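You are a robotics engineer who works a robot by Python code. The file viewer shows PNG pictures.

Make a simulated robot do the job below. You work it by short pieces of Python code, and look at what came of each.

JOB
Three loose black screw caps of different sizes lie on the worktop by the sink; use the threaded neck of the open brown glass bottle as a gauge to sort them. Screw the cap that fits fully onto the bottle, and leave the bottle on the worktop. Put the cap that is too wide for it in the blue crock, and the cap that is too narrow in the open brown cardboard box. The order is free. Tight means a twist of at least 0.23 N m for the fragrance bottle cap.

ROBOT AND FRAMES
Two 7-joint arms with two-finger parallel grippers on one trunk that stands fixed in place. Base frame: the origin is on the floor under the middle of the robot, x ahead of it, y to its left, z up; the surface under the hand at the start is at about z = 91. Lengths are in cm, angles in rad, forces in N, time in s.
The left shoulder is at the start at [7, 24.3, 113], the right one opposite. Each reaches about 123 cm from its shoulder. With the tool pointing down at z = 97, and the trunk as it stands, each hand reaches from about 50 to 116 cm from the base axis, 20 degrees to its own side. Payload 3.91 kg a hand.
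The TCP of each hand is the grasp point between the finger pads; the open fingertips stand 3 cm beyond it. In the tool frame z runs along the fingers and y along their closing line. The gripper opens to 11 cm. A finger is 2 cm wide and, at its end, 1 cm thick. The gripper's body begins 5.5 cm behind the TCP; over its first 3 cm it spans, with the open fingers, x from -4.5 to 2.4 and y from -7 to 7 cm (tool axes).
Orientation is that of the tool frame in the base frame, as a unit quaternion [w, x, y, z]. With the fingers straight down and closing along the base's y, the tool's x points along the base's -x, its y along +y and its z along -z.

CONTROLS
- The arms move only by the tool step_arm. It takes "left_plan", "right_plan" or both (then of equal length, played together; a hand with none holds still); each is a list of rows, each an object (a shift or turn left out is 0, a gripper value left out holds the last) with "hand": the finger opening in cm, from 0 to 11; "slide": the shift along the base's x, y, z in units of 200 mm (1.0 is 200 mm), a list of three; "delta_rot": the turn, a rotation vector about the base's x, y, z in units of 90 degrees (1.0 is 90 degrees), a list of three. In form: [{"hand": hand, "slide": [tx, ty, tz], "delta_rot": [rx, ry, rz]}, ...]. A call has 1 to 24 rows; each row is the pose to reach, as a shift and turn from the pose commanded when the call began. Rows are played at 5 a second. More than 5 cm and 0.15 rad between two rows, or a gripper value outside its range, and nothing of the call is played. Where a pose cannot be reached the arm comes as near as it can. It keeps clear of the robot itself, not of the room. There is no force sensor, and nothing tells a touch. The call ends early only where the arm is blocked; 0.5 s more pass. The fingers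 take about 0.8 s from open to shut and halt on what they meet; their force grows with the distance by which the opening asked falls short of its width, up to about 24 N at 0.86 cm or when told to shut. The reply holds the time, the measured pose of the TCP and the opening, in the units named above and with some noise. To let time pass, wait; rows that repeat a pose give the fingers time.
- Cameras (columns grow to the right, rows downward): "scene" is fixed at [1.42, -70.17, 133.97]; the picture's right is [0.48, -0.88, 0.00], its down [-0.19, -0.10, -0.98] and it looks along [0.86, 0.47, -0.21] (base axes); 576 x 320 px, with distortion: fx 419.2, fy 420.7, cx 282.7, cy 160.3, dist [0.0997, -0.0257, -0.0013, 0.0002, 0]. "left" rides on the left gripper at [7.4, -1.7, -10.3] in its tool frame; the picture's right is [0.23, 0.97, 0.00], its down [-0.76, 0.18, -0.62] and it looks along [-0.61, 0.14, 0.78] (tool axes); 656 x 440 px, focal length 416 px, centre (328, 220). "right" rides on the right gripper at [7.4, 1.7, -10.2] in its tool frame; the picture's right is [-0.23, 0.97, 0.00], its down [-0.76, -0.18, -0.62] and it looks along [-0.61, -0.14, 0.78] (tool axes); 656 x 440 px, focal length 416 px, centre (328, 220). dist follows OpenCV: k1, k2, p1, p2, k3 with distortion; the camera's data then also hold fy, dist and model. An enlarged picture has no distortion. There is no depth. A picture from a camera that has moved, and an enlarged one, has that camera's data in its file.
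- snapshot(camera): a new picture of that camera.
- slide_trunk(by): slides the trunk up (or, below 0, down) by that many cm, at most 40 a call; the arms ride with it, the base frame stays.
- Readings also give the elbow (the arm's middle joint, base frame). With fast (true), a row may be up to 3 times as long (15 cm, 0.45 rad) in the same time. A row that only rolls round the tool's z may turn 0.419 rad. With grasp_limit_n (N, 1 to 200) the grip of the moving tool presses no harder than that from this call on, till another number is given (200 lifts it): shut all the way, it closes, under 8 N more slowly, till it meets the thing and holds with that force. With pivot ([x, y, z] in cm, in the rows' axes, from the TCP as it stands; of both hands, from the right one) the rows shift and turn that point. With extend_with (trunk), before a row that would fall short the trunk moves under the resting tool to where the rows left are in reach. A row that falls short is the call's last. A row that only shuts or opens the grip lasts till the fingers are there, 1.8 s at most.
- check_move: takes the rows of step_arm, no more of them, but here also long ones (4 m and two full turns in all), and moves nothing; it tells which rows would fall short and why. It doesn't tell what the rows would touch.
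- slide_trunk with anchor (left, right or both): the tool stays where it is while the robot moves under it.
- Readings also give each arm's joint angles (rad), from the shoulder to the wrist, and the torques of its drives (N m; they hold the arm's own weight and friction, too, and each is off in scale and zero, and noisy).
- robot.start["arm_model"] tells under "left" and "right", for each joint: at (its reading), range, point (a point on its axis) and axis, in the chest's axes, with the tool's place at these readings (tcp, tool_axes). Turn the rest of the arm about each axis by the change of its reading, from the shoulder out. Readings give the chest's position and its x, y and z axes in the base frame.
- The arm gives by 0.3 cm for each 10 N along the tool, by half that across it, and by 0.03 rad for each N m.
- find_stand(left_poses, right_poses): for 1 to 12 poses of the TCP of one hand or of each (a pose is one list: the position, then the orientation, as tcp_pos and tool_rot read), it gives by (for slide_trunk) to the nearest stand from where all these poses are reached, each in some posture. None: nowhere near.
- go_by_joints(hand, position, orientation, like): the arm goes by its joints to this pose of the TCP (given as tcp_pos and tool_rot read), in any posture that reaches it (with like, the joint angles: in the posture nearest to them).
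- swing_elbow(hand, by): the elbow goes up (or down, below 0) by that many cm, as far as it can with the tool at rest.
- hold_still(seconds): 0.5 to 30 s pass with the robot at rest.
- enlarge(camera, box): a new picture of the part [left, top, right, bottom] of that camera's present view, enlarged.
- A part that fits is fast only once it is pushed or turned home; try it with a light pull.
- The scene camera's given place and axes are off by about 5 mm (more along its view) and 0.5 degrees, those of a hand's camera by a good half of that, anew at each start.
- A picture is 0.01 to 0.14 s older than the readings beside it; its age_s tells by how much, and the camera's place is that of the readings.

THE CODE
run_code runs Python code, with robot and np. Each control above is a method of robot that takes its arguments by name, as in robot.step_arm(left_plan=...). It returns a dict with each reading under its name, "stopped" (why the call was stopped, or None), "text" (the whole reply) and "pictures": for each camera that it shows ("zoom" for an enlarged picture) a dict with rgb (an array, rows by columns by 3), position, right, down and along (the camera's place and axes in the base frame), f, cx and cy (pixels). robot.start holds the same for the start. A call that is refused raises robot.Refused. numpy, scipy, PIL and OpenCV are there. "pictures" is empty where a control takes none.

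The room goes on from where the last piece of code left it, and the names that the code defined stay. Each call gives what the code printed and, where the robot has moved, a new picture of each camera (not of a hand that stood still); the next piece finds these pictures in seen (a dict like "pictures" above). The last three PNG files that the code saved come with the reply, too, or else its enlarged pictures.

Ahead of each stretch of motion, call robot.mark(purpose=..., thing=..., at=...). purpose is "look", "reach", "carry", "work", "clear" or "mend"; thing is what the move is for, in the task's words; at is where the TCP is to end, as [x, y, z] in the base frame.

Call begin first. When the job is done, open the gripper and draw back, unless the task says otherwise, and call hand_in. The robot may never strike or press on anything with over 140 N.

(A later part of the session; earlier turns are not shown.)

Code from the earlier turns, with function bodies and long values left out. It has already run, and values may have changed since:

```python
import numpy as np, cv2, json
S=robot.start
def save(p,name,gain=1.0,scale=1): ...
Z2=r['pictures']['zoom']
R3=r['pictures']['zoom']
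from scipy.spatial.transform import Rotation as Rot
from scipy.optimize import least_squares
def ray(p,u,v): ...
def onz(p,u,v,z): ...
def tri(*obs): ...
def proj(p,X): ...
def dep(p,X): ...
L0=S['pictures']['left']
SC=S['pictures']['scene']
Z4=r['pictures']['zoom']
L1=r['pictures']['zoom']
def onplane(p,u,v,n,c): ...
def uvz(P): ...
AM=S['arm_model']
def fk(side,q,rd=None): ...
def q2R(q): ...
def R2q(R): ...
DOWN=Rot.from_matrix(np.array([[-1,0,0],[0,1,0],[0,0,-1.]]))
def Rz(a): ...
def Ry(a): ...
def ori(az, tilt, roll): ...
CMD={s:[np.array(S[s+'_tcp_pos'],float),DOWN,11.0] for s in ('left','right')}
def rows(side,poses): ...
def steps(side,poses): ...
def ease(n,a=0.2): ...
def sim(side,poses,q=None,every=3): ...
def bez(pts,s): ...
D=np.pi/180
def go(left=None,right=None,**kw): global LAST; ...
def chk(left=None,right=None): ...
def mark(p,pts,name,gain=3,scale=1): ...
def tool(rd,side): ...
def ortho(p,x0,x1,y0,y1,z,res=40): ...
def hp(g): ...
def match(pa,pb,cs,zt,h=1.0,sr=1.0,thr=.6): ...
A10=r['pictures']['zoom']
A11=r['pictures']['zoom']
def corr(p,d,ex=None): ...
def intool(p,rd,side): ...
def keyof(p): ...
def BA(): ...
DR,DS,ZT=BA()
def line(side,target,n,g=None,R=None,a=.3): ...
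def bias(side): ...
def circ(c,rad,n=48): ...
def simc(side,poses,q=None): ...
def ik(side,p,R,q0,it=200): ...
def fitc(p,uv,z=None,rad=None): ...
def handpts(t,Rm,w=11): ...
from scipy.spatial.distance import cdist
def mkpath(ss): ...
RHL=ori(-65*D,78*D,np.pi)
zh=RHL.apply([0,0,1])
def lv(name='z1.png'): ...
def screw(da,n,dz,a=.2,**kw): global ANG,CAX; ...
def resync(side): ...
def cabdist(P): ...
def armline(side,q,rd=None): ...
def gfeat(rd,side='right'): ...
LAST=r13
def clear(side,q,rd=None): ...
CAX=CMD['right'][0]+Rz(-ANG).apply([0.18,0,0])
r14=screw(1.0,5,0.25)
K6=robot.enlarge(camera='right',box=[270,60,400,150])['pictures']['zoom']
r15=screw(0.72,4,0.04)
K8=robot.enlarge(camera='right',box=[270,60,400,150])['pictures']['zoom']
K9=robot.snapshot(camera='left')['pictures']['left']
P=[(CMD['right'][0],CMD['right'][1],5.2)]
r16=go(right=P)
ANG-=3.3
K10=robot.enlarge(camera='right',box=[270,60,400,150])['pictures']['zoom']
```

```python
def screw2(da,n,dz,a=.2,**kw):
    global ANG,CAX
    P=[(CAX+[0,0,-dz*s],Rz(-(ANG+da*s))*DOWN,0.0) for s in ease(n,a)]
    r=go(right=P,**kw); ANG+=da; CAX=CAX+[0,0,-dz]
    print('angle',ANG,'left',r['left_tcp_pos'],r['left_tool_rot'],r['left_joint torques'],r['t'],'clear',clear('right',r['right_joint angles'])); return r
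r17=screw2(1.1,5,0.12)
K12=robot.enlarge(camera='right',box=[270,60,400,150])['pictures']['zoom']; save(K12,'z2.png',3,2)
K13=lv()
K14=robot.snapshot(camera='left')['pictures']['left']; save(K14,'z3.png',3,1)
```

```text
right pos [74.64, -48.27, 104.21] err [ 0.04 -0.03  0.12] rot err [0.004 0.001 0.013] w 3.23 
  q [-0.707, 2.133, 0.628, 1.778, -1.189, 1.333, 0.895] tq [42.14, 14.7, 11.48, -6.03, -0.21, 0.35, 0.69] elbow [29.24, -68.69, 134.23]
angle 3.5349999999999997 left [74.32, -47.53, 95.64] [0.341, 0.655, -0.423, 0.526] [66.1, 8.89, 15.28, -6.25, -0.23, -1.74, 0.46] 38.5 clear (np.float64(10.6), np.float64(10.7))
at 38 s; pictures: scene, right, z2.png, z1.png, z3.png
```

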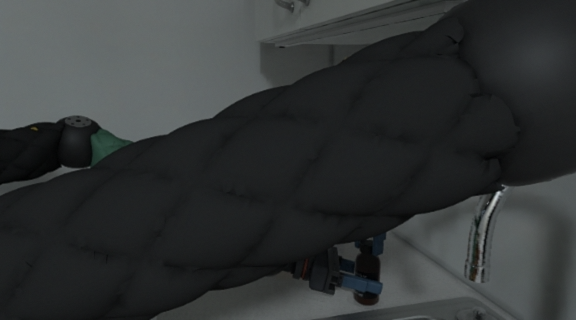

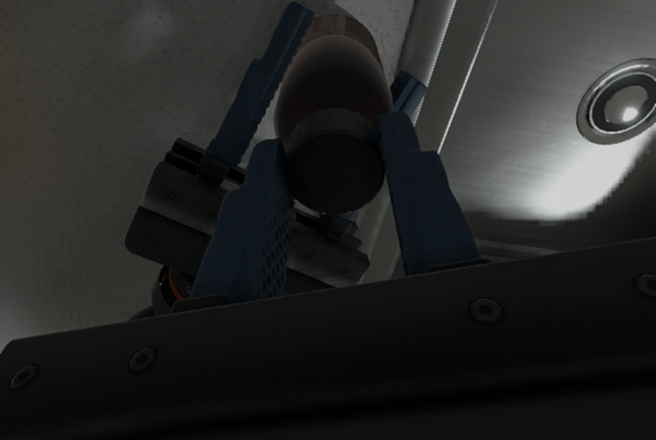

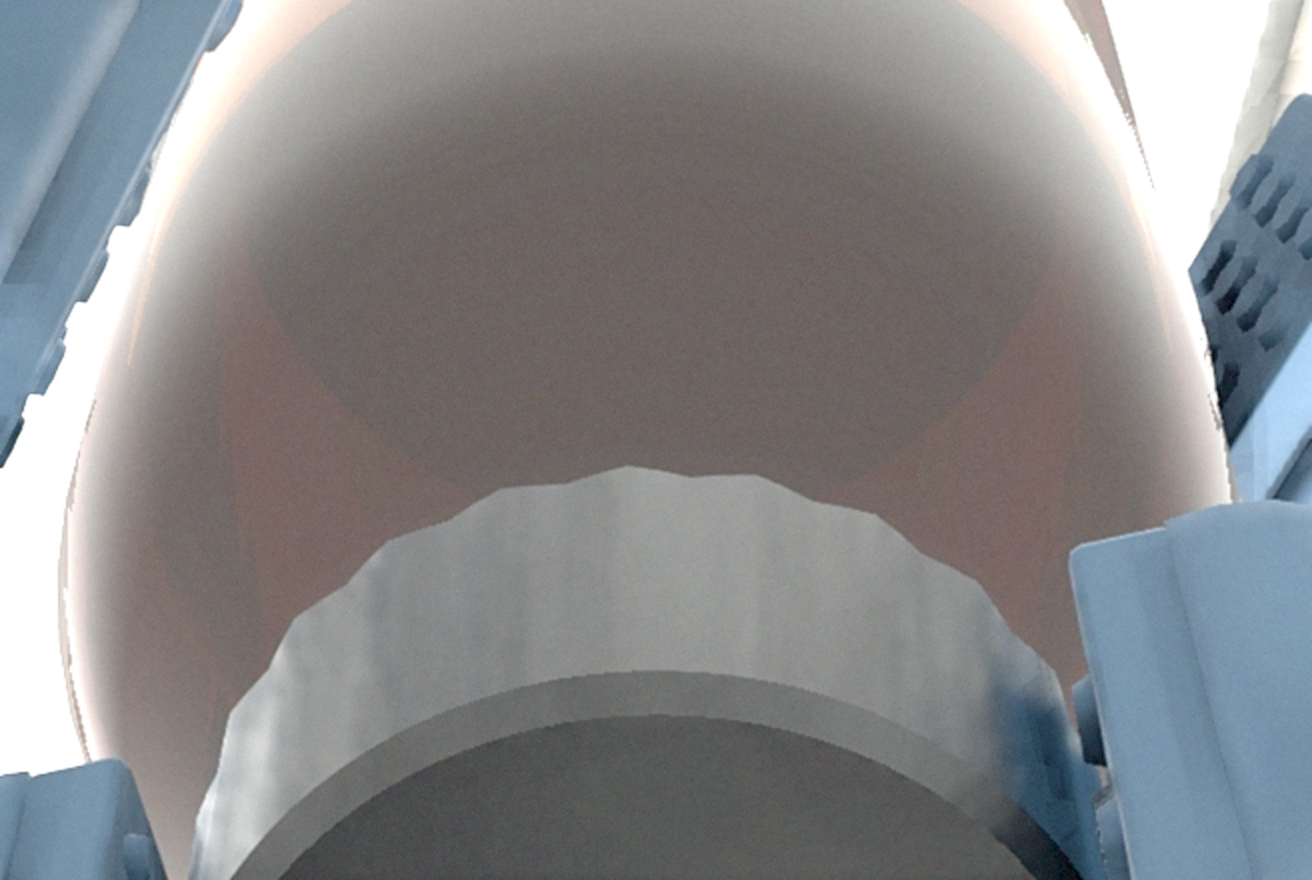

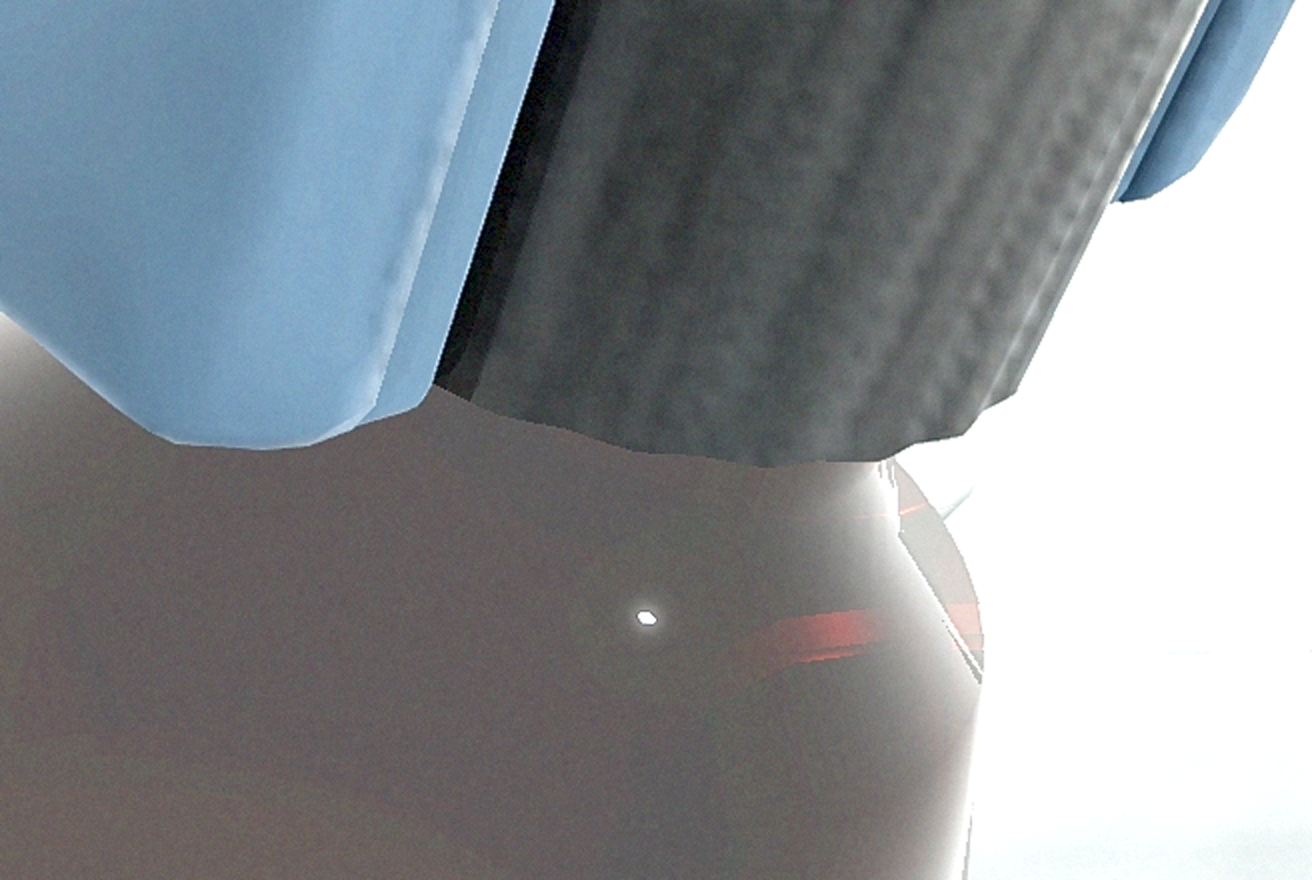

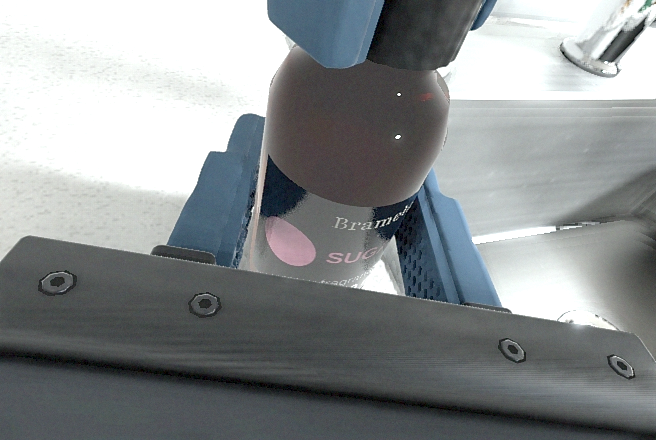

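```python
Z4c=corr(Z4,DS); Z2c=corr(Z2,DS)
Pf=onz(Z4c,228,231,91); dia=134*dep(Z4c,Pf)/Z4['f']; dn=(Pf-Z4c['position'])[:2]; dn/=np.linalg.norm(dn); dia*=1.05
CRK=Pf[:2]+dn*dia/2; print('crock',CRK,dia,onplane(Z4c,230,46,np.r_[dn,0],CRK@dn))
Pj=onz(Z4c,315,292,91); dj=(Pj-Z4c['position'])[:2]; dj/=np.linalg.norm(dj); JUG=Pj[:2]+dj*4.8; print('jug',JUG,onplane(Z4c,327,75,np.r_[dj,0],JUG@dj))
print('wide',fitc(corr(A11,DR),[(143,124),(200,97),(260,82),(320,79),(390,90),(440,114)],z=91),fitc(corr(A11,DR),[(516,255),(505,200),(465,163),(400,138),(505,305),(470,360),(437,396)],z=92.2))
Pw=onz(Z2c,176,129,91); print(Pw,106*dep(Z2c,Pw)/Z2['f'],tri((Z2c,175,90),(corr(A11,DR),315,300)))
print('narrow',fitc(corr(A10,DR),[(205,175),(235,128),(280,101),(325,94),(375,103),(415,128),(443,170)],z=91))
NAR=np.array([83.67,-15.36])
pR=CMD['right'][0].copy(); pL=CMD['left'][0].copy(); yaw0=-ANG
N=18; ss=ease(N,.25)
hovN=np.array([*NAR,100.5])
Rp=[(pR,CMD['right'][1],5.2),(pR+[0,0,1.0],CMD['right'][1],5.2)]
Lp=[(pL,RHL,0.0),(pL,RHL,7.5)]
endL=np.array([57.5,-9.0,108.0])
for s in ss:
    Rp.append((bez([pR+[0,0,1],pR+[0,0,9],[84,-42,109],[85,-22,106],hovN],s),Rz(yaw0+0.9*s)*DOWN,5.2-1.0*s))
for s in ease(14,.3): Lp.append((bez([pL,pL-zh*20,endL],s),RHL,7.5))
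Lp+=[Lp[-1]]*(len(Rp)-len(Lp))
Lp.insert(2,Lp[1]); Lp=Lp[:len(Rp)]
qs=simc('right',Rp); print([tuple(float(x) for x in clear('right',q)) for q in qs])
ql=sim('left',Lp,every=4)
print([round(cdist(handpts(a[0],a[1].as_matrix(),a[2]),handpts(b[0],b[1].as_matrix(),b[2])).min(),1) for a,b in zip(Lp,Rp)])
t=chk(left=Lp,right=Rp)
```

```text
crock [115.761 -22.236] 12.872904339813275 [115.673 -22.025 106.911]
jug [104.777 -34.952] [104.871 -35.229 108.008]
wide (array([83.853, -1.175,  2.927]), np.float64(0.018389063909093117)) (array([83.649, -1.268,  2.781]), np.float64(0.022255981987570728))
[81.865 -2.688 91.   ] 5.507330188853966 (array([83.894, -0.723, 91.951]), [0.24, 0.24])
narrow (array([ 83.709, -15.326,   1.17 ]), np.float64(0.024988149278528438))
1 [ 74.6 -48.2 105.1] [-0.7   2.14  0.63  1.77 -1.18  1.35  0.91] elbow [ 29. -69. 134.] cab 10.9 tap 12.9 err 0.0
3 [ 74.7 -48.2 106.1] [-0.69  2.14  0.64  1.77 -1.17  1.36  0.88] elbow [ 29. -69. 135.] cab 10.4 tap 13.2 err 0.0
5 [ 75.4 -47.5 108.2] [-0.69  2.16  0.66  1.74 -1.15  1.39  0.78] elbow [ 30. -68. 135.] cab 9.1 tap 14.1 err 0.0
7 [ 77.6 -44.9 109.4] [-0.73  2.22  0.71  1.7  -1.12  1.39  0.67] elbow [ 32. -66. 136.] cab 7.8 tap 15.8 err 0.0
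9 [ 80.1 -40.3 109.1] [-0.79  2.29  0.75  1.67 -1.1   1.37  0.57] elbow [ 36. -63. 137.] cab 7.3 tap 17.7 err 0.0
11 [ 82.3 -34.  107.7] [-0.86  2.38  0.8   1.64 -1.08  1.33  0.51] elbow [ 40. -60. 138.] cab 7.4 tap 19.8 err 0.0
13 [ 83.7 -26.8 105.7] [-0.92  2.48  0.85  1.63 -1.07  1.29  0.46] elbow [ 44. -56. 138.] cab 7.9 tap 21.5 err 0.0
15 [ 84.1 -20.  103.2] [-0.98  2.56  0.88  1.63 -1.08  1.25  0.41] elbow [ 47. -52. 137.] cab 8.5 tap 23.1 err 0.0
17 [ 83.8 -16.3 101.2] [-1.07  2.57  1.    1.63 -1.16  1.29  0.41] elbow [ 50. -51. 133.] cab 10.0 tap 21.2 err 0.34
19 [ 83.7 -15.4 100.5] [-1.11  2.57  1.05  1.64 -1.2   1.31  0.4 ] elbow [ 50. -51. 132.] cab 11.0 tap 20.4 err 0.13
[(10.5, 10.7), (10.0, 11.2), (9.8, 11.3), (9.5, 11.7), (8.8, 12.2), (8.0, 13.0), (7.1, 13.8), (6.3, 14.7), (5.5, 15.7), (5.0, 16.6), (4.5, 17.6), (4.3, 18.5), (4.1, 19.4), (4.2, 20.2), (4.5, 21.0), (4.9, 22.0), (5.9, 20.6), (7.2, 19.6), (8.1, 19.1), (8.5, 18.9)]
3 [ 74.2 -47.1  95.9] [ 1.72 -0.08 -1.96  1.52 -0.2  -0.42 -1.08] elbow [ 60.  16. 119.] wrist [ 66. -30. 101.] err 0.0
7 [ 69.5 -36.7  98.6] [ 1.79  0.11 -1.97  1.82 -0.19 -0.52 -1.09] elbow [ 60.  26. 123.] wrist [ 61. -20. 104.] err 0.0
11 [ 62.6 -21.  103.6] [ 1.92  0.4  -2.01  2.18 -0.18 -0.57 -1.11] elbow [ 56.  42. 129.] wrist [ 54.  -4. 109.] err 0.0
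15 [ 57.7  -9.5 107.8] [ 2.04  0.65 -2.06  2.39 -0.17 -0.51 -1.12] elbow [ 48.  54. 132.] wrist [ 49.   8. 113.] err 0.0
19 [ 57.5  -9.  108. ] [ 2.04  0.66 -2.06  2.4  -0.17 -0.51 -1.13] elbow [ 48.  54. 132.] wrist [ 49.   8. 113.] err 0.0
[np.float64(3.3), np.float64(4.0), np.float64(4.2), np.float64(4.9), np.float64(6.2), np.float64(7.6), np.float64(8.2), np.float64(8.5), np.float64(9.5), np.float64(11.1), np.float64(13.1), np.float64(13.9), np.float64(14.4), np.float64(14.9), np.float64(15.0), np.float64(14.6), np.float64(14.1), np.float64(13.6), np.float64(13.3), np.float64(13.1)]
L (np.float64(4.670210009810964), 0.0)
R (np.float64(3.8178300944172467), 0.06639344262295134)
every row is in reach
at 38 s; pictures: scene
```

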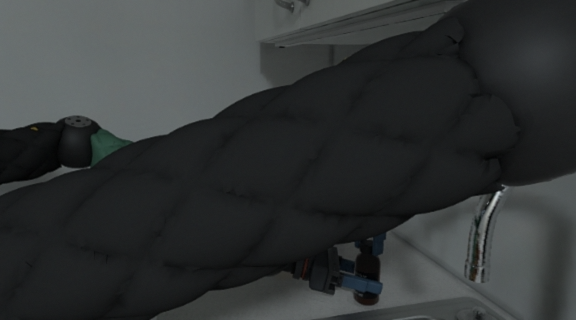

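```python
def simq(side,poses,q=None):
    q=np.array(LAST[side+'_joint angles'] if q is None else q,float); rg=np.array(AM[side]['range'])
    off=np.array(LAST[side+'_tcp_pos'])-fk(side,LAST[side+'_joint angles'],LAST)[0]; out=[];errs=[]
    for k,(p,R,g) in enumerate(poses):
        for it in range(40):
            t,Rm,pts,ax=fk(side,q,LAST)
            e=np.r_[(np.array(p)-off-t)/100,(R*Rot.from_matrix(Rm).inv()).as_rotvec()*.3]
            if np.linalg.norm(e)<1e-4: break
            J=np.vstack([np.cross(ax,t-pts).T/100,ax.T*.3])
            dq=J.T@np.linalg.solve(J@J.T+1e-4*np.eye(6),e)
            sat=((q+dq>rg[:,1])|(q+dq<rg[:,0]))
            if sat.any():
                J[:,sat]=0; dq=J.T@np.linalg.solve(J@J.T+1e-4*np.eye(6),e)
            q=np.clip(q+dq,rg[:,0],rg[:,1])
        out.append(q.copy());errs.append(np.linalg.norm(e)*100)
    return out,max(errs)
def report(name,poses,q=None):
    qs,e=simq('right',poses,q); c=np.array([clear('right',x) for x in qs])
    print(name,'cab',c[:,0].min(),'tap',c[:,1].min(),'err',round(e,2),'end q',qs[-1].round(2),'elbow',fk('right',qs[-1],LAST)[2][3].round(0)); return qs[-1]
BOX=np.array([89.65,-24.55]); WID=np.array([83.75,-1.15]); CRK=np.array([115.6,-22.2])
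def pathN(dy,hz=6.0):
    P=[(pR,CMD['right'][1],5.2)]
    for s in ease(17,.25):
        w=min(1,max(0,(s-.03)/.6)); w=w*w*(3-2*w)
        P.append((bez([pR,pR+[0,0,hz+1],[77.5,-42,107.5],[81,-24,102],[*NAR,99.5]],s),Rz(yaw0+dy*w)*DOWN,5.2-1.0*s))
    return P
for dy in (1.2,1.8,2.4):
    P=pathN(dy); print(dy,steps('right',P)); q=report('to narrow',P)
    Rn=P[-1][1]
    q=report('down',[(np.array([*NAR,z]),Rn,4) for z in (98,96,94.3)],q)
    q=report('box',[(bez([[*NAR,94.3],[*NAR,104],[*BOX,104],[*BOX,94.6]],s),Rn,0) for s in ease(10)],q)
    q=report('wide',[(bez([[*BOX,94.6],[*BOX,106],[*WID,104],[*WID,94.3]],s),Rn,0) for s in ease(12)],q)
    q=report('crock',[(bez([[*WID,94.3],[*WID,112],[108,-8,115],[*CRK,112]],s),Ry(-22*D*s)*Rn,0) for s in ease(16)],q)
    q=report('in',[(np.array([*CRK,z]),Ry(-22*D)*Rn,4) for z in (110,107,104.5)],q)
for p,R,g in pathN(1.2)[:9]: print(p.round(1))
```

```text
1.2 (np.float64(4.0838352449663775), 0.23322430239816597)
to narrow cab 4.9 tap 10.7 err 0.01 end q [-1.13  2.56  1.06  1.64 -1.21  1.3   0.11] elbow [ 51. -51. 131.]
down cab 9.8 tap 17.9 err 0.72 end q [-1.15  2.57  1.    1.66 -1.24  1.21  0.12] elbow [ 51. -51. 130.]
box cab 8.8 tap 15.5 err 0.48 end q [-1.15  2.55  0.92  1.49 -1.17  1.23 -0.1 ] elbow [ 50. -52. 130.]
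wide cab 8.0 tap 16.6 err 10.23 end q [-1.15  2.56  1.08  1.79 -1.29  1.1   0.28] elbow [ 51. -51. 130.]
crock cab 9.5 tap 17.3 err 12.15 end q [-1.15  2.56  1.13  1.21 -1.41  1.   -0.21] elbow [ 51. -51. 130.]
in cab 9.9 tap 17.1 err 12.58 end q [-1.15  2.56  1.02  1.26 -1.38  0.89 -0.18] elbow [ 51. -51. 130.]
1.8 (np.float64(4.0838352449663775), 0.3498364535972487)
to narrow cab 5.9 tap 10.7 err 0.01 end q [-1.13  2.56  1.06  1.64 -1.21  1.31 -0.49] elbow [ 51. -51. 131.]
down cab 9.9 tap 17.8 err 0.76 end q [-1.15  2.56  1.    1.66 -1.24  1.21 -0.48] elbow [ 51. -51. 130.]
box cab 8.8 tap 15.5 err 0.52 end q [-1.15  2.55  0.92  1.49 -1.17  1.23 -0.7 ] elbow [ 50. -52. 130.]
wide cab 8.0 tap 16.6 err 10.25 end q [-1.15  2.56  1.08  1.79 -1.29  1.1  -0.32] elbow [ 51. -51. 130.]
crock cab 9.5 tap 17.2 err 12.16 end q [-1.15  2.56  1.13  1.21 -1.41  1.   -0.81] elbow [ 51. -51. 130.]
in cab 9.9 tap 17.1 err 12.59 end q [-1.15  2.56  1.02  1.26 -1.38  0.89 -0.78] elbow [ 51. -51. 130.]
2.4 (np.float64(4.0838352449663775), 0.46644860479633204)
to narrow cab 7.1 tap 10.7 err 0.01 end q [-1.13  2.57  1.05  1.64 -1.21  1.3  -1.09] elbow [ 51. -51. 131.]
down cab 9.8 tap 17.9 err 0.71 end q [-1.15  2.57  1.    1.66 -1.24  1.21 -1.08] elbow [ 51. -51. 130.]
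box cab 8.8 tap 15.5 err 0.47 end q [-1.15  2.55  0.92  1.49 -1.17  1.23 -1.3 ] elbow [ 50. -52. 130.]
wide cab 8.0 tap 16.6 err 10.22 end q [-1.15  2.56  1.08  1.79 -1.29  1.1  -0.92] elbow [ 51. -51. 130.]
crock cab 9.5 tap 17.3 err 12.14 end q [-1.15  2.56  1.13  1.21 -1.41  1.   -1.41] elbow [ 51. -51. 130.]
in cab 9.9 tap 17.1 err 12.57 end q [-1.15  2.56  1.02  1.26 -1.38  0.89 -1.38] elbow [ 51. -51. 130.]
[ 74.6 -48.2 104.1]
[ 74.6 -48.2 104.3]
[ 74.6 -48.2 105. ]
[ 74.7 -48.  106. ]
[ 75.  -47.4 106.9]
[ 75.4 -46.1 107.6]
[ 76.  -44.4 107.7]
[ 76.7 -42.1 107.4]
[ 77.4 -39.3 106.7]
at 38 s; pictures: none, as the robot has not moved
```

```python
def repL(name,poses,q=None,verbose=False):
    qs,e=simq('left',poses,q); c=np.array([clear('left',x) for x in qs]); zmin=min(armline('left',x)[0][:,2].min() for x in qs)
    print(name,'cab',c[:,0].min(),'arm zmin',round(zmin,1),'err',round(e,2),'end q',qs[-1].round(2),'elbow',fk('left',qs[-1],LAST)[2][3].round(0),'j7 min',min(x[6] for x in qs).round(2),'|j6|min',min(abs(x[5]) for x in qs).round(2))
    if verbose:
        for x in qs: print('    ',x.round(2))
    return qs[-1]
def pathLN(az1,tilt1,n=17):
    P=[]
    for s in ease(n,.25):
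        w=min(1,max(0,(s-.12)/.85)); w=w*w*(3-2*w)*.5+.5*w
        P.append((bez([pL,pL-zh*14,[71,-24,109],[*NAR,106],[*NAR,100.5]],s),ori((-65+(az1+65)*w)*D,(78+(tilt1-78)*w)*D,np.pi),7.5-3.3*max(0,(s-.3)/.7)))
    return P
for az1,t1 in ((-45,0),(-25,0),(-10,0),(-25,15),(-45,15)):
    print('--',az1,t1); P=pathLN(az1,t1); print(steps('left',P)); q=repL('to narrow',P); Rn=P[-1][1]
    q=repL('down',[(np.array([*NAR,z]),Rn,4) for z in (98,96,94.3)],q)
    q=repL('box',[(bez([[*NAR,94.3],[*NAR,104],[*BOX,104],[*BOX,94.6]],s),Rn,0) for s in ease(10)],q)
    q=repL('wide',[(bez([[*BOX,94.6],[*BOX,106],[*WID,104],[*WID,94.3]],s),Rn,0) for s in ease(12)],q)
    q=repL('crock',[(bez([[*WID,94.3],[*WID,108],[105,-14,115],[114,-21.5,111]],s),ori((az1+(-23-az1)*s)*D,(t1+(58-t1)*s)*D,np.pi),0) for s in ease(16)],q)
    q=repL('in',[(np.array([114,-21.5,z]),ori(-23*D,58*D,np.pi),4) for z in (109,106.5)],q)
```

```text
-- -45 0
(np.float64(3.960006659254393), 0.16102901420827084)
to narrow cab 21.2 arm zmin 100.9 err 0.01 end q [ 2.22 -0.09 -2.45  1.36 -0.57  1.04  0.05] elbow [ 52.  17. 143.] j7 min -1.08 |j6|min 0.09
down cab 24.1 arm zmin 114.3 err 0.0 end q [ 2.16 -0.11 -2.48  1.37 -0.59  0.96  0.07] elbow [ 53.  16. 140.] j7 min 0.06 |j6|min 0.96
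box cab 18.8 arm zmin 114.6 err 0.01 end q [ 2.02 -0.26 -2.46  0.99 -0.56  1.14  0.02] elbow [ 55.   8. 133.] j7 min 0.01 |j6|min 0.97
wide cab 19.0 arm zmin 114.3 err 0.0 end q [ 2.22  0.08 -2.55  1.54 -0.66  0.9  -0.01] elbow [ 52.  26. 143.] j7 min -0.02 |j6|min 0.9
crock cab 15.5 arm zmin 114.8 err 0.01 end q [ 1.99 -0.22 -2.56  0.74 -0.9   0.34  0.51] elbow [ 56.  10. 132.] j7 min -0.01 |j6|min 0.34
in cab 19.7 arm zmin 117.6 err 0.0 end q [ 1.95 -0.22 -2.56  0.76 -1.02  0.3   0.62] elbow [ 57.  10. 130.] j7 min 0.56 |j6|min 0.3
-- -25 0
(np.float64(3.960006659254393), 0.1752716730618487)
to narrow cab 21.1 arm zmin 100.9 err 0.01 end q [ 2.12  0.01 -2.26  1.36  2.33 -1.14 -2.61] elbow [ 55.  22. 139.] j7 min -2.61 |j6|min 0.17
down cab 24.5 arm zmin 114.3 err 0.0 end q [ 2.06 -0.   -2.3   1.37  2.29 -1.07 -2.59] elbow [ 56.  21. 136.] j7 min -2.6 |j6|min 1.07
box cab 19.3 arm zmin 114.6 err 0.01 end q [ 1.94 -0.18 -2.26  0.99  2.34 -1.21 -2.68] elbow [ 57.  11. 130.] j7 min -2.68 |j6|min 1.08
wide cab 19.5 arm zmin 114.3 err 0.0 end q [ 2.12  0.2  -2.36  1.54  2.23 -1.02 -2.65] elbow [ 54.  32. 138.] j7 min -2.68 |j6|min 1.02
crock cab 15.5 arm zmin 114.8 err 0.01 end q [ 1.94 -0.16 -2.36  0.74  1.93 -0.41 -2.52] elbow [ 58.  13. 130.] j7 min -2.65 |j6|min 0.41
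in cab 20.1 arm zmin 117.6 err 0.0 end q [ 1.92 -0.17 -2.42  0.76  1.89 -0.36 -2.44] elbow [ 58.  12. 128.] j7 min -2.48 |j6|min 0.36
-- -10 0
(np.float64(3.960006659254393), 0.19080897203909938)
to narrow cab 21.0 arm zmin 100.9 err 0.01 end q [ 2.16 -0.02 -2.33  1.36  2.41 -1.1  -2.39] elbow [ 54.  20. 141.] j7 min -2.39 |j6|min 0.24
down cab 24.4 arm zmin 114.3 err 0.0 end q [ 2.1  -0.04 -2.36  1.37  2.38 -1.03 -2.37] elbow [ 55.  19. 138.] j7 min -2.38 |j6|min 1.03
box cab 19.1 arm zmin 114.6 err 0.01 end q [ 1.97 -0.21 -2.33  0.99  2.42 -1.18 -2.45] elbow [ 56.  10. 131.] j7 min -2.45 |j6|min 1.04
wide cab 19.3 arm zmin 114.3 err 0.0 end q [ 2.16  0.16 -2.43  1.54  2.32 -0.97 -2.44] elbow [ 54.  30. 140.] j7 min -2.45 |j6|min 0.97
crock cab 15.4 arm zmin 114.8 err 0.01 end q [ 1.95 -0.17 -2.4   0.74  1.98 -0.4  -2.53] elbow [ 57.  12. 130.] j7 min -2.53 |j6|min 0.4
in cab 20.0 arm zmin 117.6 err 0.0 end q [ 1.93 -0.18 -2.46  0.76  1.95 -0.34 -2.46] elbow [ 58.  12. 129.] j7 min -2.5 |j6|min 0.34
-- -25 15
(np.float64(3.960006659254393), 0.14921615354054452)
to narrow cab 24.2 arm zmin 100.9 err 0.01 end q [ 2.2   0.04 -2.31  1.52  2.16 -0.84 -2.45] elbow [ 53.  23. 143.] j7 min -2.46 |j6|min 0.15
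down cab 27.1 arm zmin 113.7 err 0.0 end q [ 2.14  0.01 -2.36  1.53  2.12 -0.76 -2.41] elbow [ 54.  22. 140.] j7 min -2.44 |j6|min 0.76
box cab 21.2 arm zmin 114.0 err 0.01 end q [ 2.02 -0.13 -2.3   1.2   2.18 -0.89 -2.52] elbow [ 56.  14. 134.] j7 min -2.53 |j6|min 0.77
wide cab 21.4 arm zmin 113.7 err 0.0 end q [ 2.19  0.22 -2.43  1.68  2.05 -0.71 -2.49] elbow [ 52.  33. 142.] j7 min -2.53 |j6|min 0.71
crock cab 16.4 arm zmin 114.1 err 0.01 end q [ 1.94 -0.15 -2.34  0.74  1.91 -0.42 -2.51] elbow [ 58.  13. 130.] j7 min -2.51 |j6|min 0.42
in cab 20.1 arm zmin 117.6 err 0.0 end q [ 1.91 -0.17 -2.4   0.76  1.87 -0.36 -2.43] elbow [ 58.  12. 128.] j7 min -2.48 |j6|min 0.36
-- -45 15
(np.float64(3.960006659254393), 0.13218267067313413)
to narrow cab 24.3 arm zmin 100.9 err 0.01 end q [ 2.15  0.09 -2.26  1.51  2.19 -0.84 -2.85] elbow [ 54.  26. 141.] j7 min -2.85 |j6|min 0.05
down cab 27.3 arm zmin 113.7 err 0.0 end q [ 2.1   0.06 -2.3   1.52  2.15 -0.76 -2.82] elbow [ 55.  25. 138.] j7 min -2.83 |j6|min 0.76
box cab 21.4 arm zmin 114.0 err 0.01 end q [ 1.98 -0.09 -2.24  1.19  2.21 -0.89 -2.91] elbow [ 57.  16. 132.] j7 min -2.92 |j6|min 0.77
wide cab 21.7 arm zmin 113.7 err 0.0 end q [ 2.14  0.28 -2.37  1.67  2.09 -0.74 -2.9 ] elbow [ 53.  36. 139.] j7 min -2.92 |j6|min 0.74
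crock cab 16.5 arm zmin 114.1 err 0.0 end q [ 1.96 -0.17 -2.4   0.74  1.99 -0.4  -2.53] elbow [ 57.  12. 130.] j7 min -2.9 |j6|min 0.4
in cab 20.0 arm zmin 117.6 err 0.0 end q [ 1.93 -0.18 -2.46  0.76  1.96 -0.34 -2.46] elbow [ 58.  12. 129.] j7 min -2.5 |j6|min 0.34
at 38 s; pictures: none, as the robot has not moved
```

```python
def sm(x): x=min(1,max(0,x)); return x*x*(3-2*x)*.5+.5*x
RN=ori(-23*D,0,np.pi)
Lp=[(pL,RHL,0.0),(pL,RHL,7.5)]
for s in ease(22,.2):
    Lp.append((bez([pL,pL-zh*14,[71,-24,109],[*NAR,106],[*NAR,100.5]],s),ori((-65+42*sm((s-.1)/.6))*D,78*(1-sm((s-.15)/.85))*D,np.pi),7.5-3.3*max(0,(s-.3)/.7)))
RR=CMD['right'][1]; restR=np.array([56,-43,117.0])
Rp=[(pR,RR,5.2)]+[(bez([pR,pR+[0,0,8],[68,-47,110.5],restR],s),RR,5.2) for s in ease(14,.3)]
Rp+=[Rp[-1]]*(len(Lp)-len(Rp))
repL('L',Lp); qs,e=simq('right',Rp[:15]); print([tuple(float(x) for x in clear('right',q)) for q in qs],qs[-1].round(2),fk('right',qs[-1],LAST)[2][3])
print([float(round(cdist(handpts(a[0],a[1].as_matrix(),a[2]),handpts(b[0],b[1].as_matrix(),b[2])).min(),1)) for a,b in zip(Lp,Rp)])
# clearance to bottle and box
def botd(H): 
    r=np.hypot(H[:,0]-74.72,H[:,1]+48.2); return np.min(np.hypot(np.maximum(r-np.where(H[:,2]>100.5,1.7,2.4),0),np.maximum(H[:,2]-102.8,0)))
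print('L-bottle',[float(round(botd(handpts(a[0],a[1].as_matrix(),a[2])),1)) for a in Lp[:12]])
print('R-bottle',[float(round(botd(handpts(a[0],a[1].as_matrix(),a[2])),1)) for a in Rp[:12]])
print('L low',[float(round(handpts(a[0],a[1].as_matrix(),a[2])[:,2].min(),1)) for a in Lp])
t=chk(left=Lp,right=Rp)
```

```text
L cab 21.5 arm zmin 100.7 err 0.01 end q [ 2.17 -0.03 -2.34  1.36  2.43 -1.09 -2.63] elbow [ 53.  20. 141.] j7 min -2.63 |j6|min 0.16
[(10.5, 10.7), (10.4, 10.9), (9.9, 11.3), (9.3, 11.9), (8.6, 12.6), (8.1, 13.3), (7.7, 13.9), (7.6, 14.5), (7.7, 15.2), (8.0, 16.1), (8.0, 17.4), (8.0, 18.7), (8.6, 19.9), (9.2, 20.7), (9.4, 21.0)] [-0.3   1.94  0.63  2.14 -1.11  1.63  1.14] [ 16.511 -74.203 132.41 ]
[3.3, 3.5, 4.2, 5.5, 7.0, 8.5, 8.6, 8.5, 8.8, 9.2, 9.7, 11.5, 13.2, 14.3, 15.8, 17.7, 19.5, 21.0, 22.5, 23.9, 24.8, 25.3, 25.5, 25.6]
L-bottle [0.0, 1.4, 1.4, 1.3, 1.2, 2.0, 3.6, 5.4, 7.9, 9.6, 11.5, 13.5]
R-bottle [1.0, 1.0, 1.0, 1.0, 2.1, 3.4, 4.6, 5.9, 7.7, 10.0, 12.9, 15.7]
L low [92.5, 92.5, 92.6, 92.8, 93.3, 94.1, 95.2, 96.8, 98.4, 99.7, 100.5, 101.1, 101.5, 101.8, 101.9, 101.8, 101.5, 101.0, 100.3, 99.5, 98.7, 98.0, 97.6, 97.5]
L (np.float64(2.949939532108444), 0.1375728443978379)
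R (np.float64(3.158830115011491), 0.0)
every row is in reach
at 38 s; pictures: scene
```

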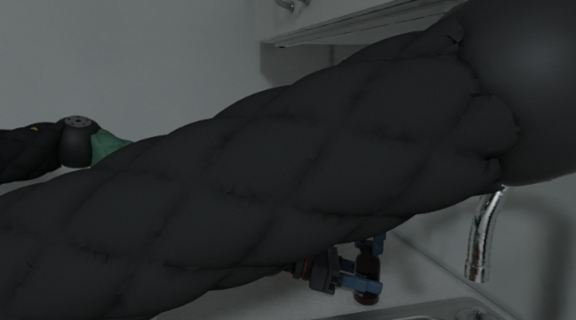

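```python
def los(q):
    pts=fk('right',q,LAST)[2]; arm=np.array([pts[1]*(1-s)+pts[3]*s for s in np.linspace(0,1,30)])
    return [float(round(cdist(arm,np.array([SC['position']*(1-s)+np.array(T)*s for s in np.linspace(0,1,100)])).min(),1)) for T in ([74.7,-48,102],[89,-24,96],[115,-22,107],[84,-1,92])]
best=None
for rest in ([56,-43,117],[55,-34,118],[54,-32,122],[56,-36,124],[58,-32,120]):
    Rp=[(pR,RR,5.2)]+[(bez([pR,pR+[0,0,8],[66,-46,110.5],rest],s),RR,5.2) for s in ease(16,.3)]
    qs,e=simq('right',Rp); c=np.array([clear('right',q) for q in qs]); Rp+=[Rp[-1]]*(24-len(Rp))
    d=min(cdist(np.r_[handpts(a[0],a[1].as_matrix(),a[2]),armline('left',ql_)[0]],handpts(b[0],b[1].as_matrix(),b[2])).min() for a,b,ql_ in list(zip(Lp,Rp,simq('left',Lp)[0]))[6:])
    print(rest,c.min(0),fk('right',qs[-1],LAST)[2][3].round(0),los(qs[-1]),round(d,1))
```

```text
[56, -43, 117] [ 7.8 10.7] [ 17. -74. 132.] [1.0, 0.8, 2.1, 1.0] 7.8
[55, -34, 118] [ 7.6 10.7] [ 20. -70. 139.] [7.8, 6.0, 4.2, 4.6] 7.0
[54, -32, 122] [ 7.3 10.7] [ 20. -69. 141.] [9.9, 8.0, 6.3, 6.5] 7.0
[56, -36, 124] [ 6.6 10.7] [ 19. -70. 140.] [8.5, 6.8, 5.1, 5.4] 8.2
[58, -32, 120] [ 7.2 10.7] [ 22. -68. 142.] [11.1, 9.0, 7.1, 7.1] 6.5
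at 38 s; pictures: none, as the robot has not moved
```

```python
restR=[54,-32,122]
Rp=[(pR,RR,5.2)]+[(bez([pR,pR+[0,0,8],[65,-47,110.5],restR],s),RR,5.2) for s in ease(18,.3)]
Rp+=[Rp[-1]]*(23-len(Rp))
Lp2=[(pL,RHL,7.5)]+Lp[2:]
print(len(Lp2),len(Rp),min(cdist(handpts(a[0],a[1].as_matrix(),a[2]),handpts(b[0],b[1].as_matrix(),b[2])).min() for a,b in list(zip(Lp2,Rp))[3:]))
robot.mark(purpose='clear',thing='capped bottle',at=[54,-32,122])
r18=go(left=Lp2[:1],right=Rp[:1])
if not r18['stopped']:
    robot.mark(purpose='reach',thing='cap that is too narrow',at=[83.7,-15.4,94.3])
    r19=go(left=Lp2[1:],right=Rp[1:])
    N1=robot.enlarge(camera='left',box=[220,20,440,200])['pictures']['zoom']; save(N1,'z1.png',3,2)
    N2=robot.enlarge(camera='scene',box=[320,232,416,312])['pictures']['zoom']; save(N2,'z2.png',1.6,2)
```

```text
23 23 5.334902910776421
left pos [74.36, -47.62, 95.83] err [-0.07 -0.13  0.06] rot err [0.005 0.004 0.002] w 7.51 
  q [1.717, -0.091, -1.965, 1.51, -0.192, -0.426, -1.079] tq [66.44, 7.13, 15.97, -5.33, -0.34, -0.96, 0.4] elbow [60.08, 15.94, 119.14]
right pos [74.58, -48.01, 104.01] err [-0.02  0.23 -0.08] rot err [ 0.006  0.001 -0.003] w 5.19 
  q [-0.705, 2.133, 0.625, 1.78, -1.189, 1.33, 0.913] tq [42.27, 17.25, 13.45, -6.23, -0.15, 0.14, 0.21] elbow [29.09, -69.04, 134.23]
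left pos [83.59, -15.47, 100.63] err [-0.08 -0.11  0.13] rot err [ 0.005  0.003 -0.003] w 4.26 
  q [1.915, 0.126, -1.936, 1.36, 1.976, -1.347, -2.421] tq [71.43, 9.7, 13.93, -7.13, 0.01, -0.37, 0.3] elbow [58.46, 27.53, 130.13]
right pos [53.9, -32.04, 122.1] err [-0.1  -0.04  0.1 ] rot err [ 0.006  0.001 -0.003] w 5.19 
  q [-0.328, 2.122, 0.754, 2.187, -0.946, 1.536, 1.299] tq [28.31, 17.89, 10.27, -10.16, -0.18, 0.19, 0.16] elbow [19.62, -69.01, 140.97]
at 46 s; pictures: scene, right, left, z1.png, z2.png
```

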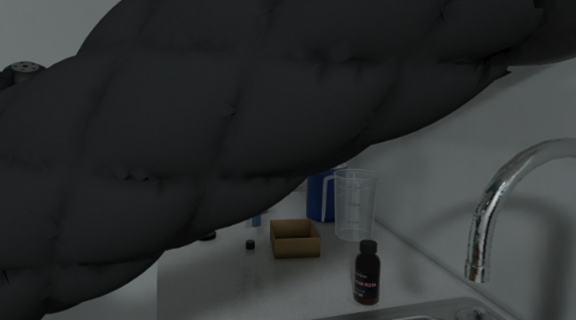

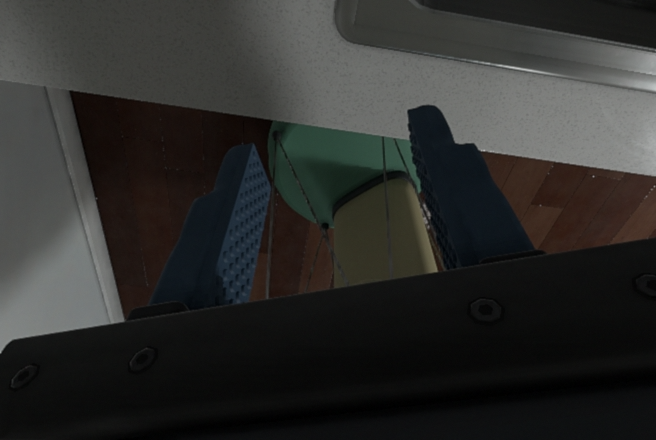

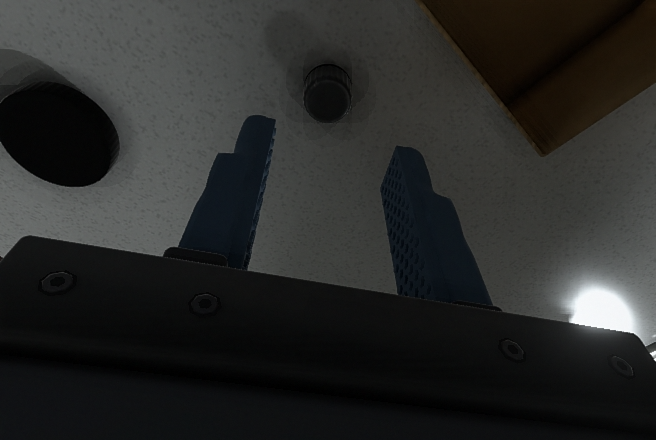

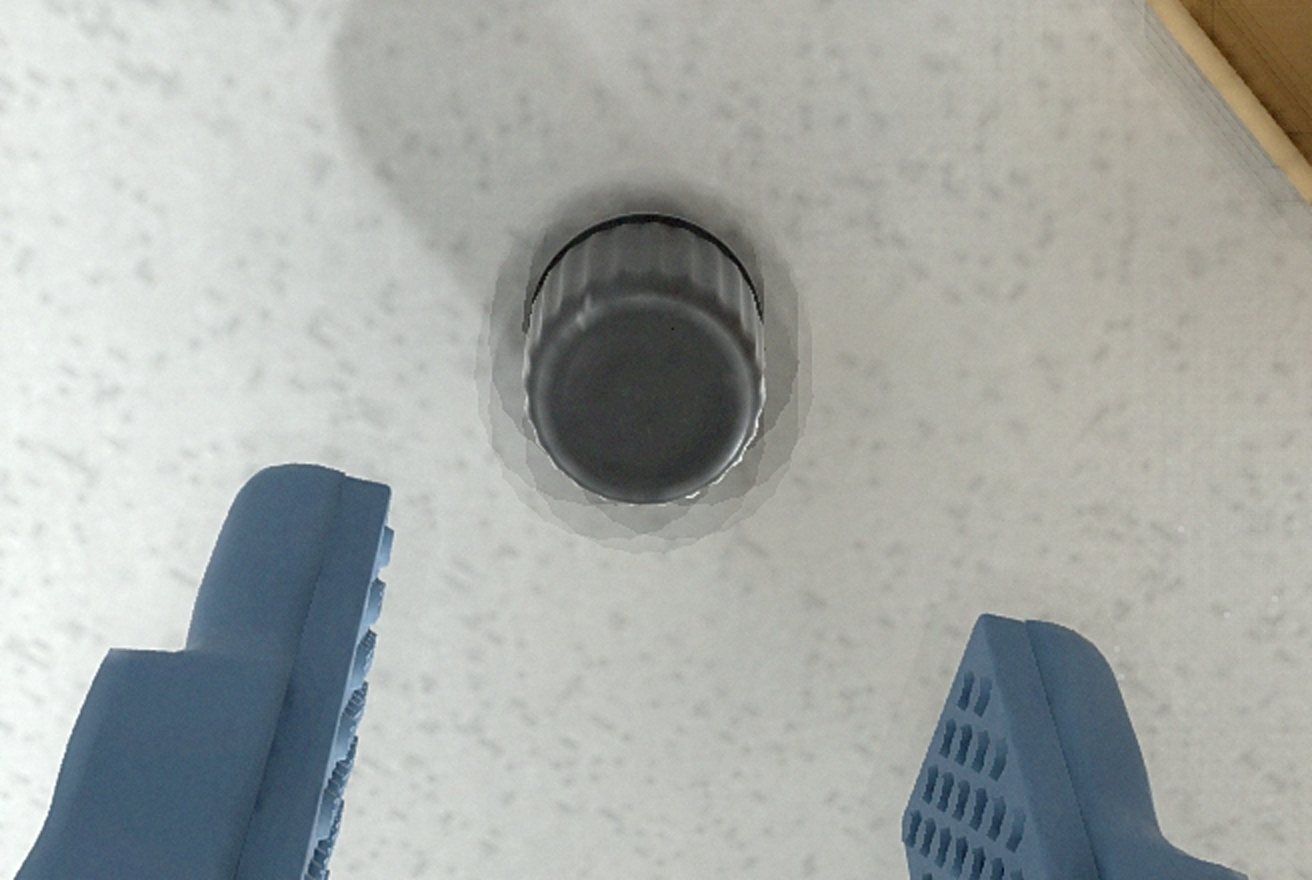

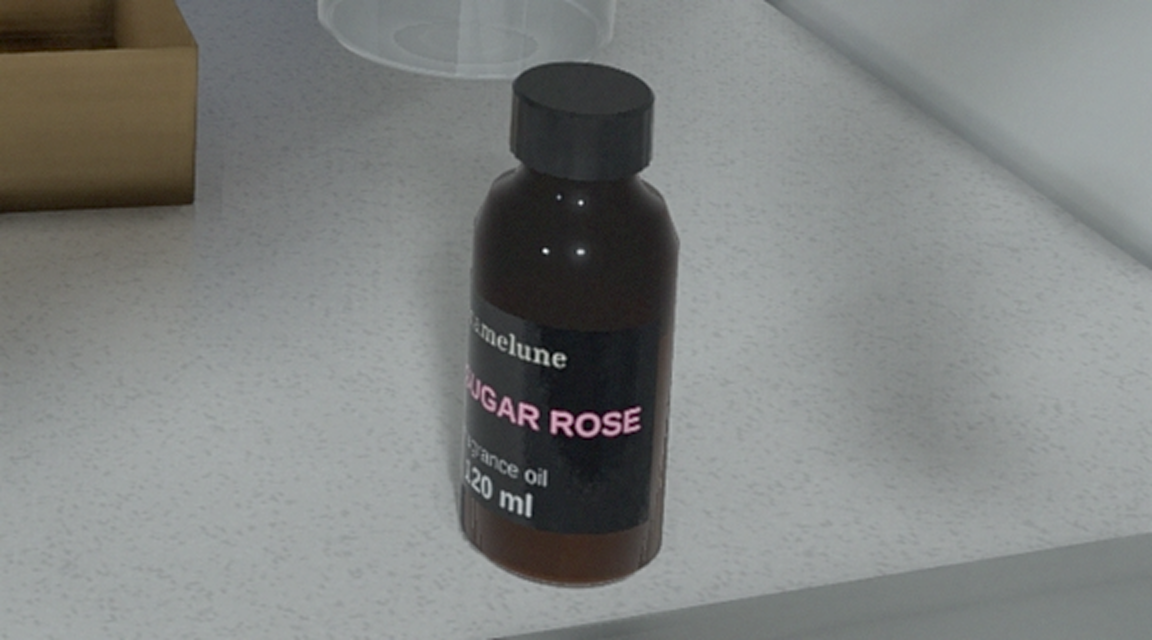

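```python
LN=seen['left']
obsL=[(N1,r19,390/2,486/2,1,-1),(N1,r19,983/2,614/2,1,1),(N1,r19,903/2,828/2,-1,1),(L0,S,176,97,1,-1),(L0,S,487,164,1,1),(L0,S,461,205,-1,1),(L1,S,430,93,1,-1),(L1,S,431,214,-1,-1)]
known=[(N1,646/2,400/2,[83.68,-15.35,92.85],.1),(LN,543,156,[81.35,-23.875,95.95],.2)]
def f(d):
    res=[d[:3]/.2,d[3:]/.004]
    for p,rd,u,v,sx,sy in obsL:
        tp,tR=tool(rd,'left'); X=tp+tR.apply([sx*.94,sy*(rd['left_grip_width']/2+.064),3]); c=corr(p,d)
        res.append((proj(c,X)[0]-[u,v])/c['f']*dep(c,X)/.08)
    for p,u,v,X,s in known:
        c=corr(p,d); res.append((proj(c,X)[0]-[u,v])/c['f']*dep(c,X)/s)
    return np.concatenate(res)
s_=least_squares(f,np.zeros(6)); DL=s_.x; print(DL,s_.fun.round(1))
print('narrow',onz(corr(N1,DL),646/2,400/2,92.85),fitc(corr(N1,DL),np.array([(531,310),(555,255),(600,222),(647,212),(700,223),(742,260),(764,320)])/2,z=91.05))
N3=robot.enlarge(camera='left',box=[0,65,160,200])['pictures']['zoom']; save(N3,'z1.png',3,1)
print('box rim',[onz(corr(LN,DL),u,v,95.9) for u,v in [(419,0),(543,156),(655,82)]])
```

```text
[-0.184 -0.016 -0.241  0.001 -0.002 -0.001] [-0.9 -0.1 -1.2  0.3 -0.5 -0.2  2.2  0.7  1.8  0.7  2.  -0.1 -1.4  0.3 -3.  -0.2 -0.8 -0.7 -1.4 -0.2 -1.7 -0.4  1.9  0.2  0.9 -0.7]
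narrow [ 83.73  -15.166  92.85 ] (array([ 83.696, -15.159,   1.173]), np.float64(0.010057813492795553))
box rim [array([ 87.908, -18.932,  95.9  ]), array([ 81.188, -23.749,  95.9  ]), array([ 83.71 , -27.324,  95.9  ])]
at 46 s; pictures: z1.png
```

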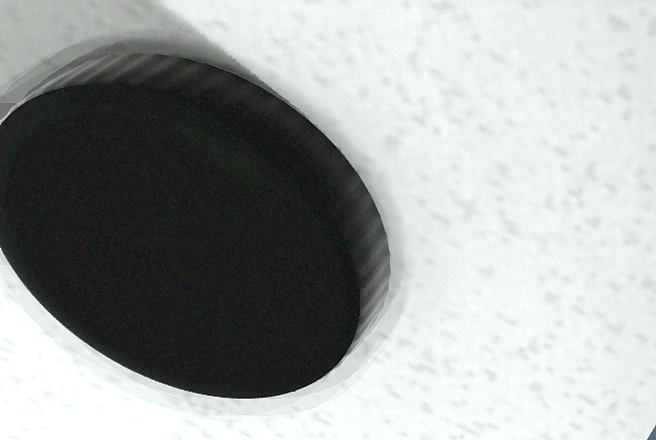

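```python
print('wide',fitc(corr(N3,DL),[(40,84),(90,58),(150,53),(220,68),(290,110),(350,170),(385,235),(386,300)],z=91.0),fitc(corr(N3,DL),[(0,247),(40,302),(100,353),(170,388),(245,398),(310,383),(350,345),(360,290),(0,122),(45,90)],z=92.15))
tgt=np.array([83.7,-15.2,94.35])-np.array([-.05,-.07,.1])
P=line('left',tgt,5,g=3.8); P.append((tgt,RN,0.0))
r20=go(left=P)
N4=robot.enlarge(camera='left',box=[220,70,440,230])['pictures']['zoom']; save(N4,'z1.png',4,1)
```

```text
wide (array([83.594, -0.879,  2.844]), np.float64(0.03588813343516595)) (array([83.667, -1.038,  2.728]), np.float64(0.046716794377002824))
left pos [83.7, -15.21, 94.3] err [-0.05 -0.08  0.05] rot err [ 0.01   0.008 -0.001] w 2.25 
  q [1.859, 0.12, -1.974, 1.368, 1.936, -1.29, -2.409] tq [72.45, 8.14, 13.61, -6.74, -0.07, -0.16, 0.49] elbow [59.34, 27.18, 126.98]
at 48 s; pictures: scene, left, z1.png
```

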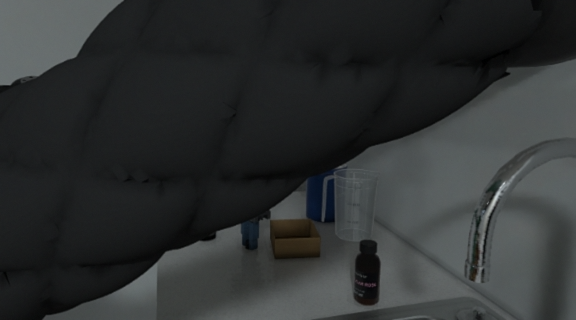

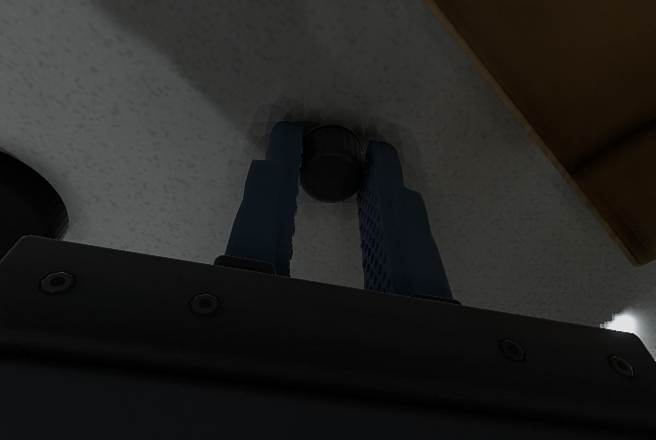

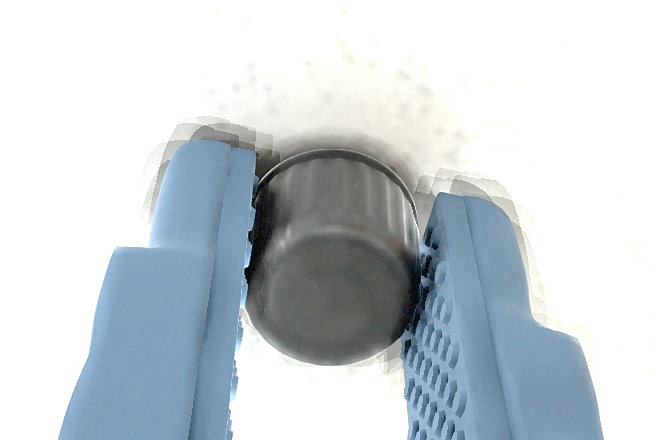

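```python
HT,e=tri((Z4c,218,229),(corr(R3,DR),268,362)); print('handle tip',HT,e)
dn=(HT-Z4c['position'])[:2]; dn/=np.linalg.norm(dn)
HTOP=onplane(Z4c,226,90,np.r_[dn,0],HT[:2]@dn); print('handle top',HTOP)
p0=CMD['left'][0].copy(); pb=np.array([87.8,-24.6,94.8])
P=[(bez([p0,p0+[0,0,10.5],pb+[0,0,10],pb],s),RN,0.0) for s in ease(10,.2)]
dmin=min(np.linalg.norm((p+RN.apply([7.4,-1.7,-10.3]))[:2]-HT[:2]) for p,_,_ in P); print('camera-handle',dmin,steps('left',P)); print(np.array([p for p,_,_ in P]).round(1))
if dmin>4.5:
    robot.mark(purpose='carry',thing='cap that is too narrow, into the cardboard box',at=[float(x) for x in pb])
    r21=go(left=P)
    N5=robot.snapshot(camera='left')['pictures']['left']; save(N5,'z1.png',4,1)
    N6=robot.enlarge(camera='left',box=[220,70,440,230])['pictures']['zoom']; save(N6,'z2.png',4,1)
```

```text
handle tip [ 98.565 -28.534  95.493] [0.02, 0.02]
handle top [ 98.728 -28.913 107.32 ]
camera-handle 4.197224456973804 (np.float64(2.7348168711051684), 0.0)
[[ 83.8 -15.2  95.2]
 [ 83.9 -15.5  97.7]
 [ 84.4 -16.6 100.2]
 [ 85.  -18.1 101.7]
 [ 85.8 -19.9 102.2]
 [ 86.5 -21.6 101.8]
 [ 87.2 -23.1 100.4]
 [ 87.6 -24.2  98.1]
 [ 87.8 -24.6  95.7]
 [ 87.8 -24.6  94.8]]
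at 48 s; pictures: none, as the robot has not moved
```

```python
pb=np.array([88.3,-24.5,94.8]); RB=ori(5*D,0,np.pi)
P=[(bez([p0,p0+[0,0,10.5],pb+[0,0,10],pb],s),ori((-23+28*s)*D,0,np.pi),0.0) for s in ease(10,.2)]
dmin=min(np.linalg.norm((p+R.apply([7.4,-1.7,-10.3]))[:2]-HT[:2]) for p,R,_ in P); print('camera-handle',dmin,steps('left',P))
robot.mark(purpose='carry',thing='cap that is too narrow, into the cardboard box',at=[float(x) for x in pb])
r21=go(left=P)
N6=robot.enlarge(camera='left',box=[220,70,440,230])['pictures']['zoom']; save(N6,'z2.png',4,1)
```

```text
camera-handle 6.97610791457246 (np.float64(2.7404793340930045), 0.06108652381980154)
left pos [88.15, -24.7, 95.05] err [-0.15 -0.2   0.25] rot err [0.004 0.01  0.003] w 2.25 
  q [1.826, -0.091, -1.983, 1.042, 2.019, -1.342, -2.025] tq [74.47, 10.33, 12.51, -8.03, -0.02, -0.53, 0.2] elbow [59.01, 16.0, 124.68]
at 51 s; pictures: scene, left, z2.png
```

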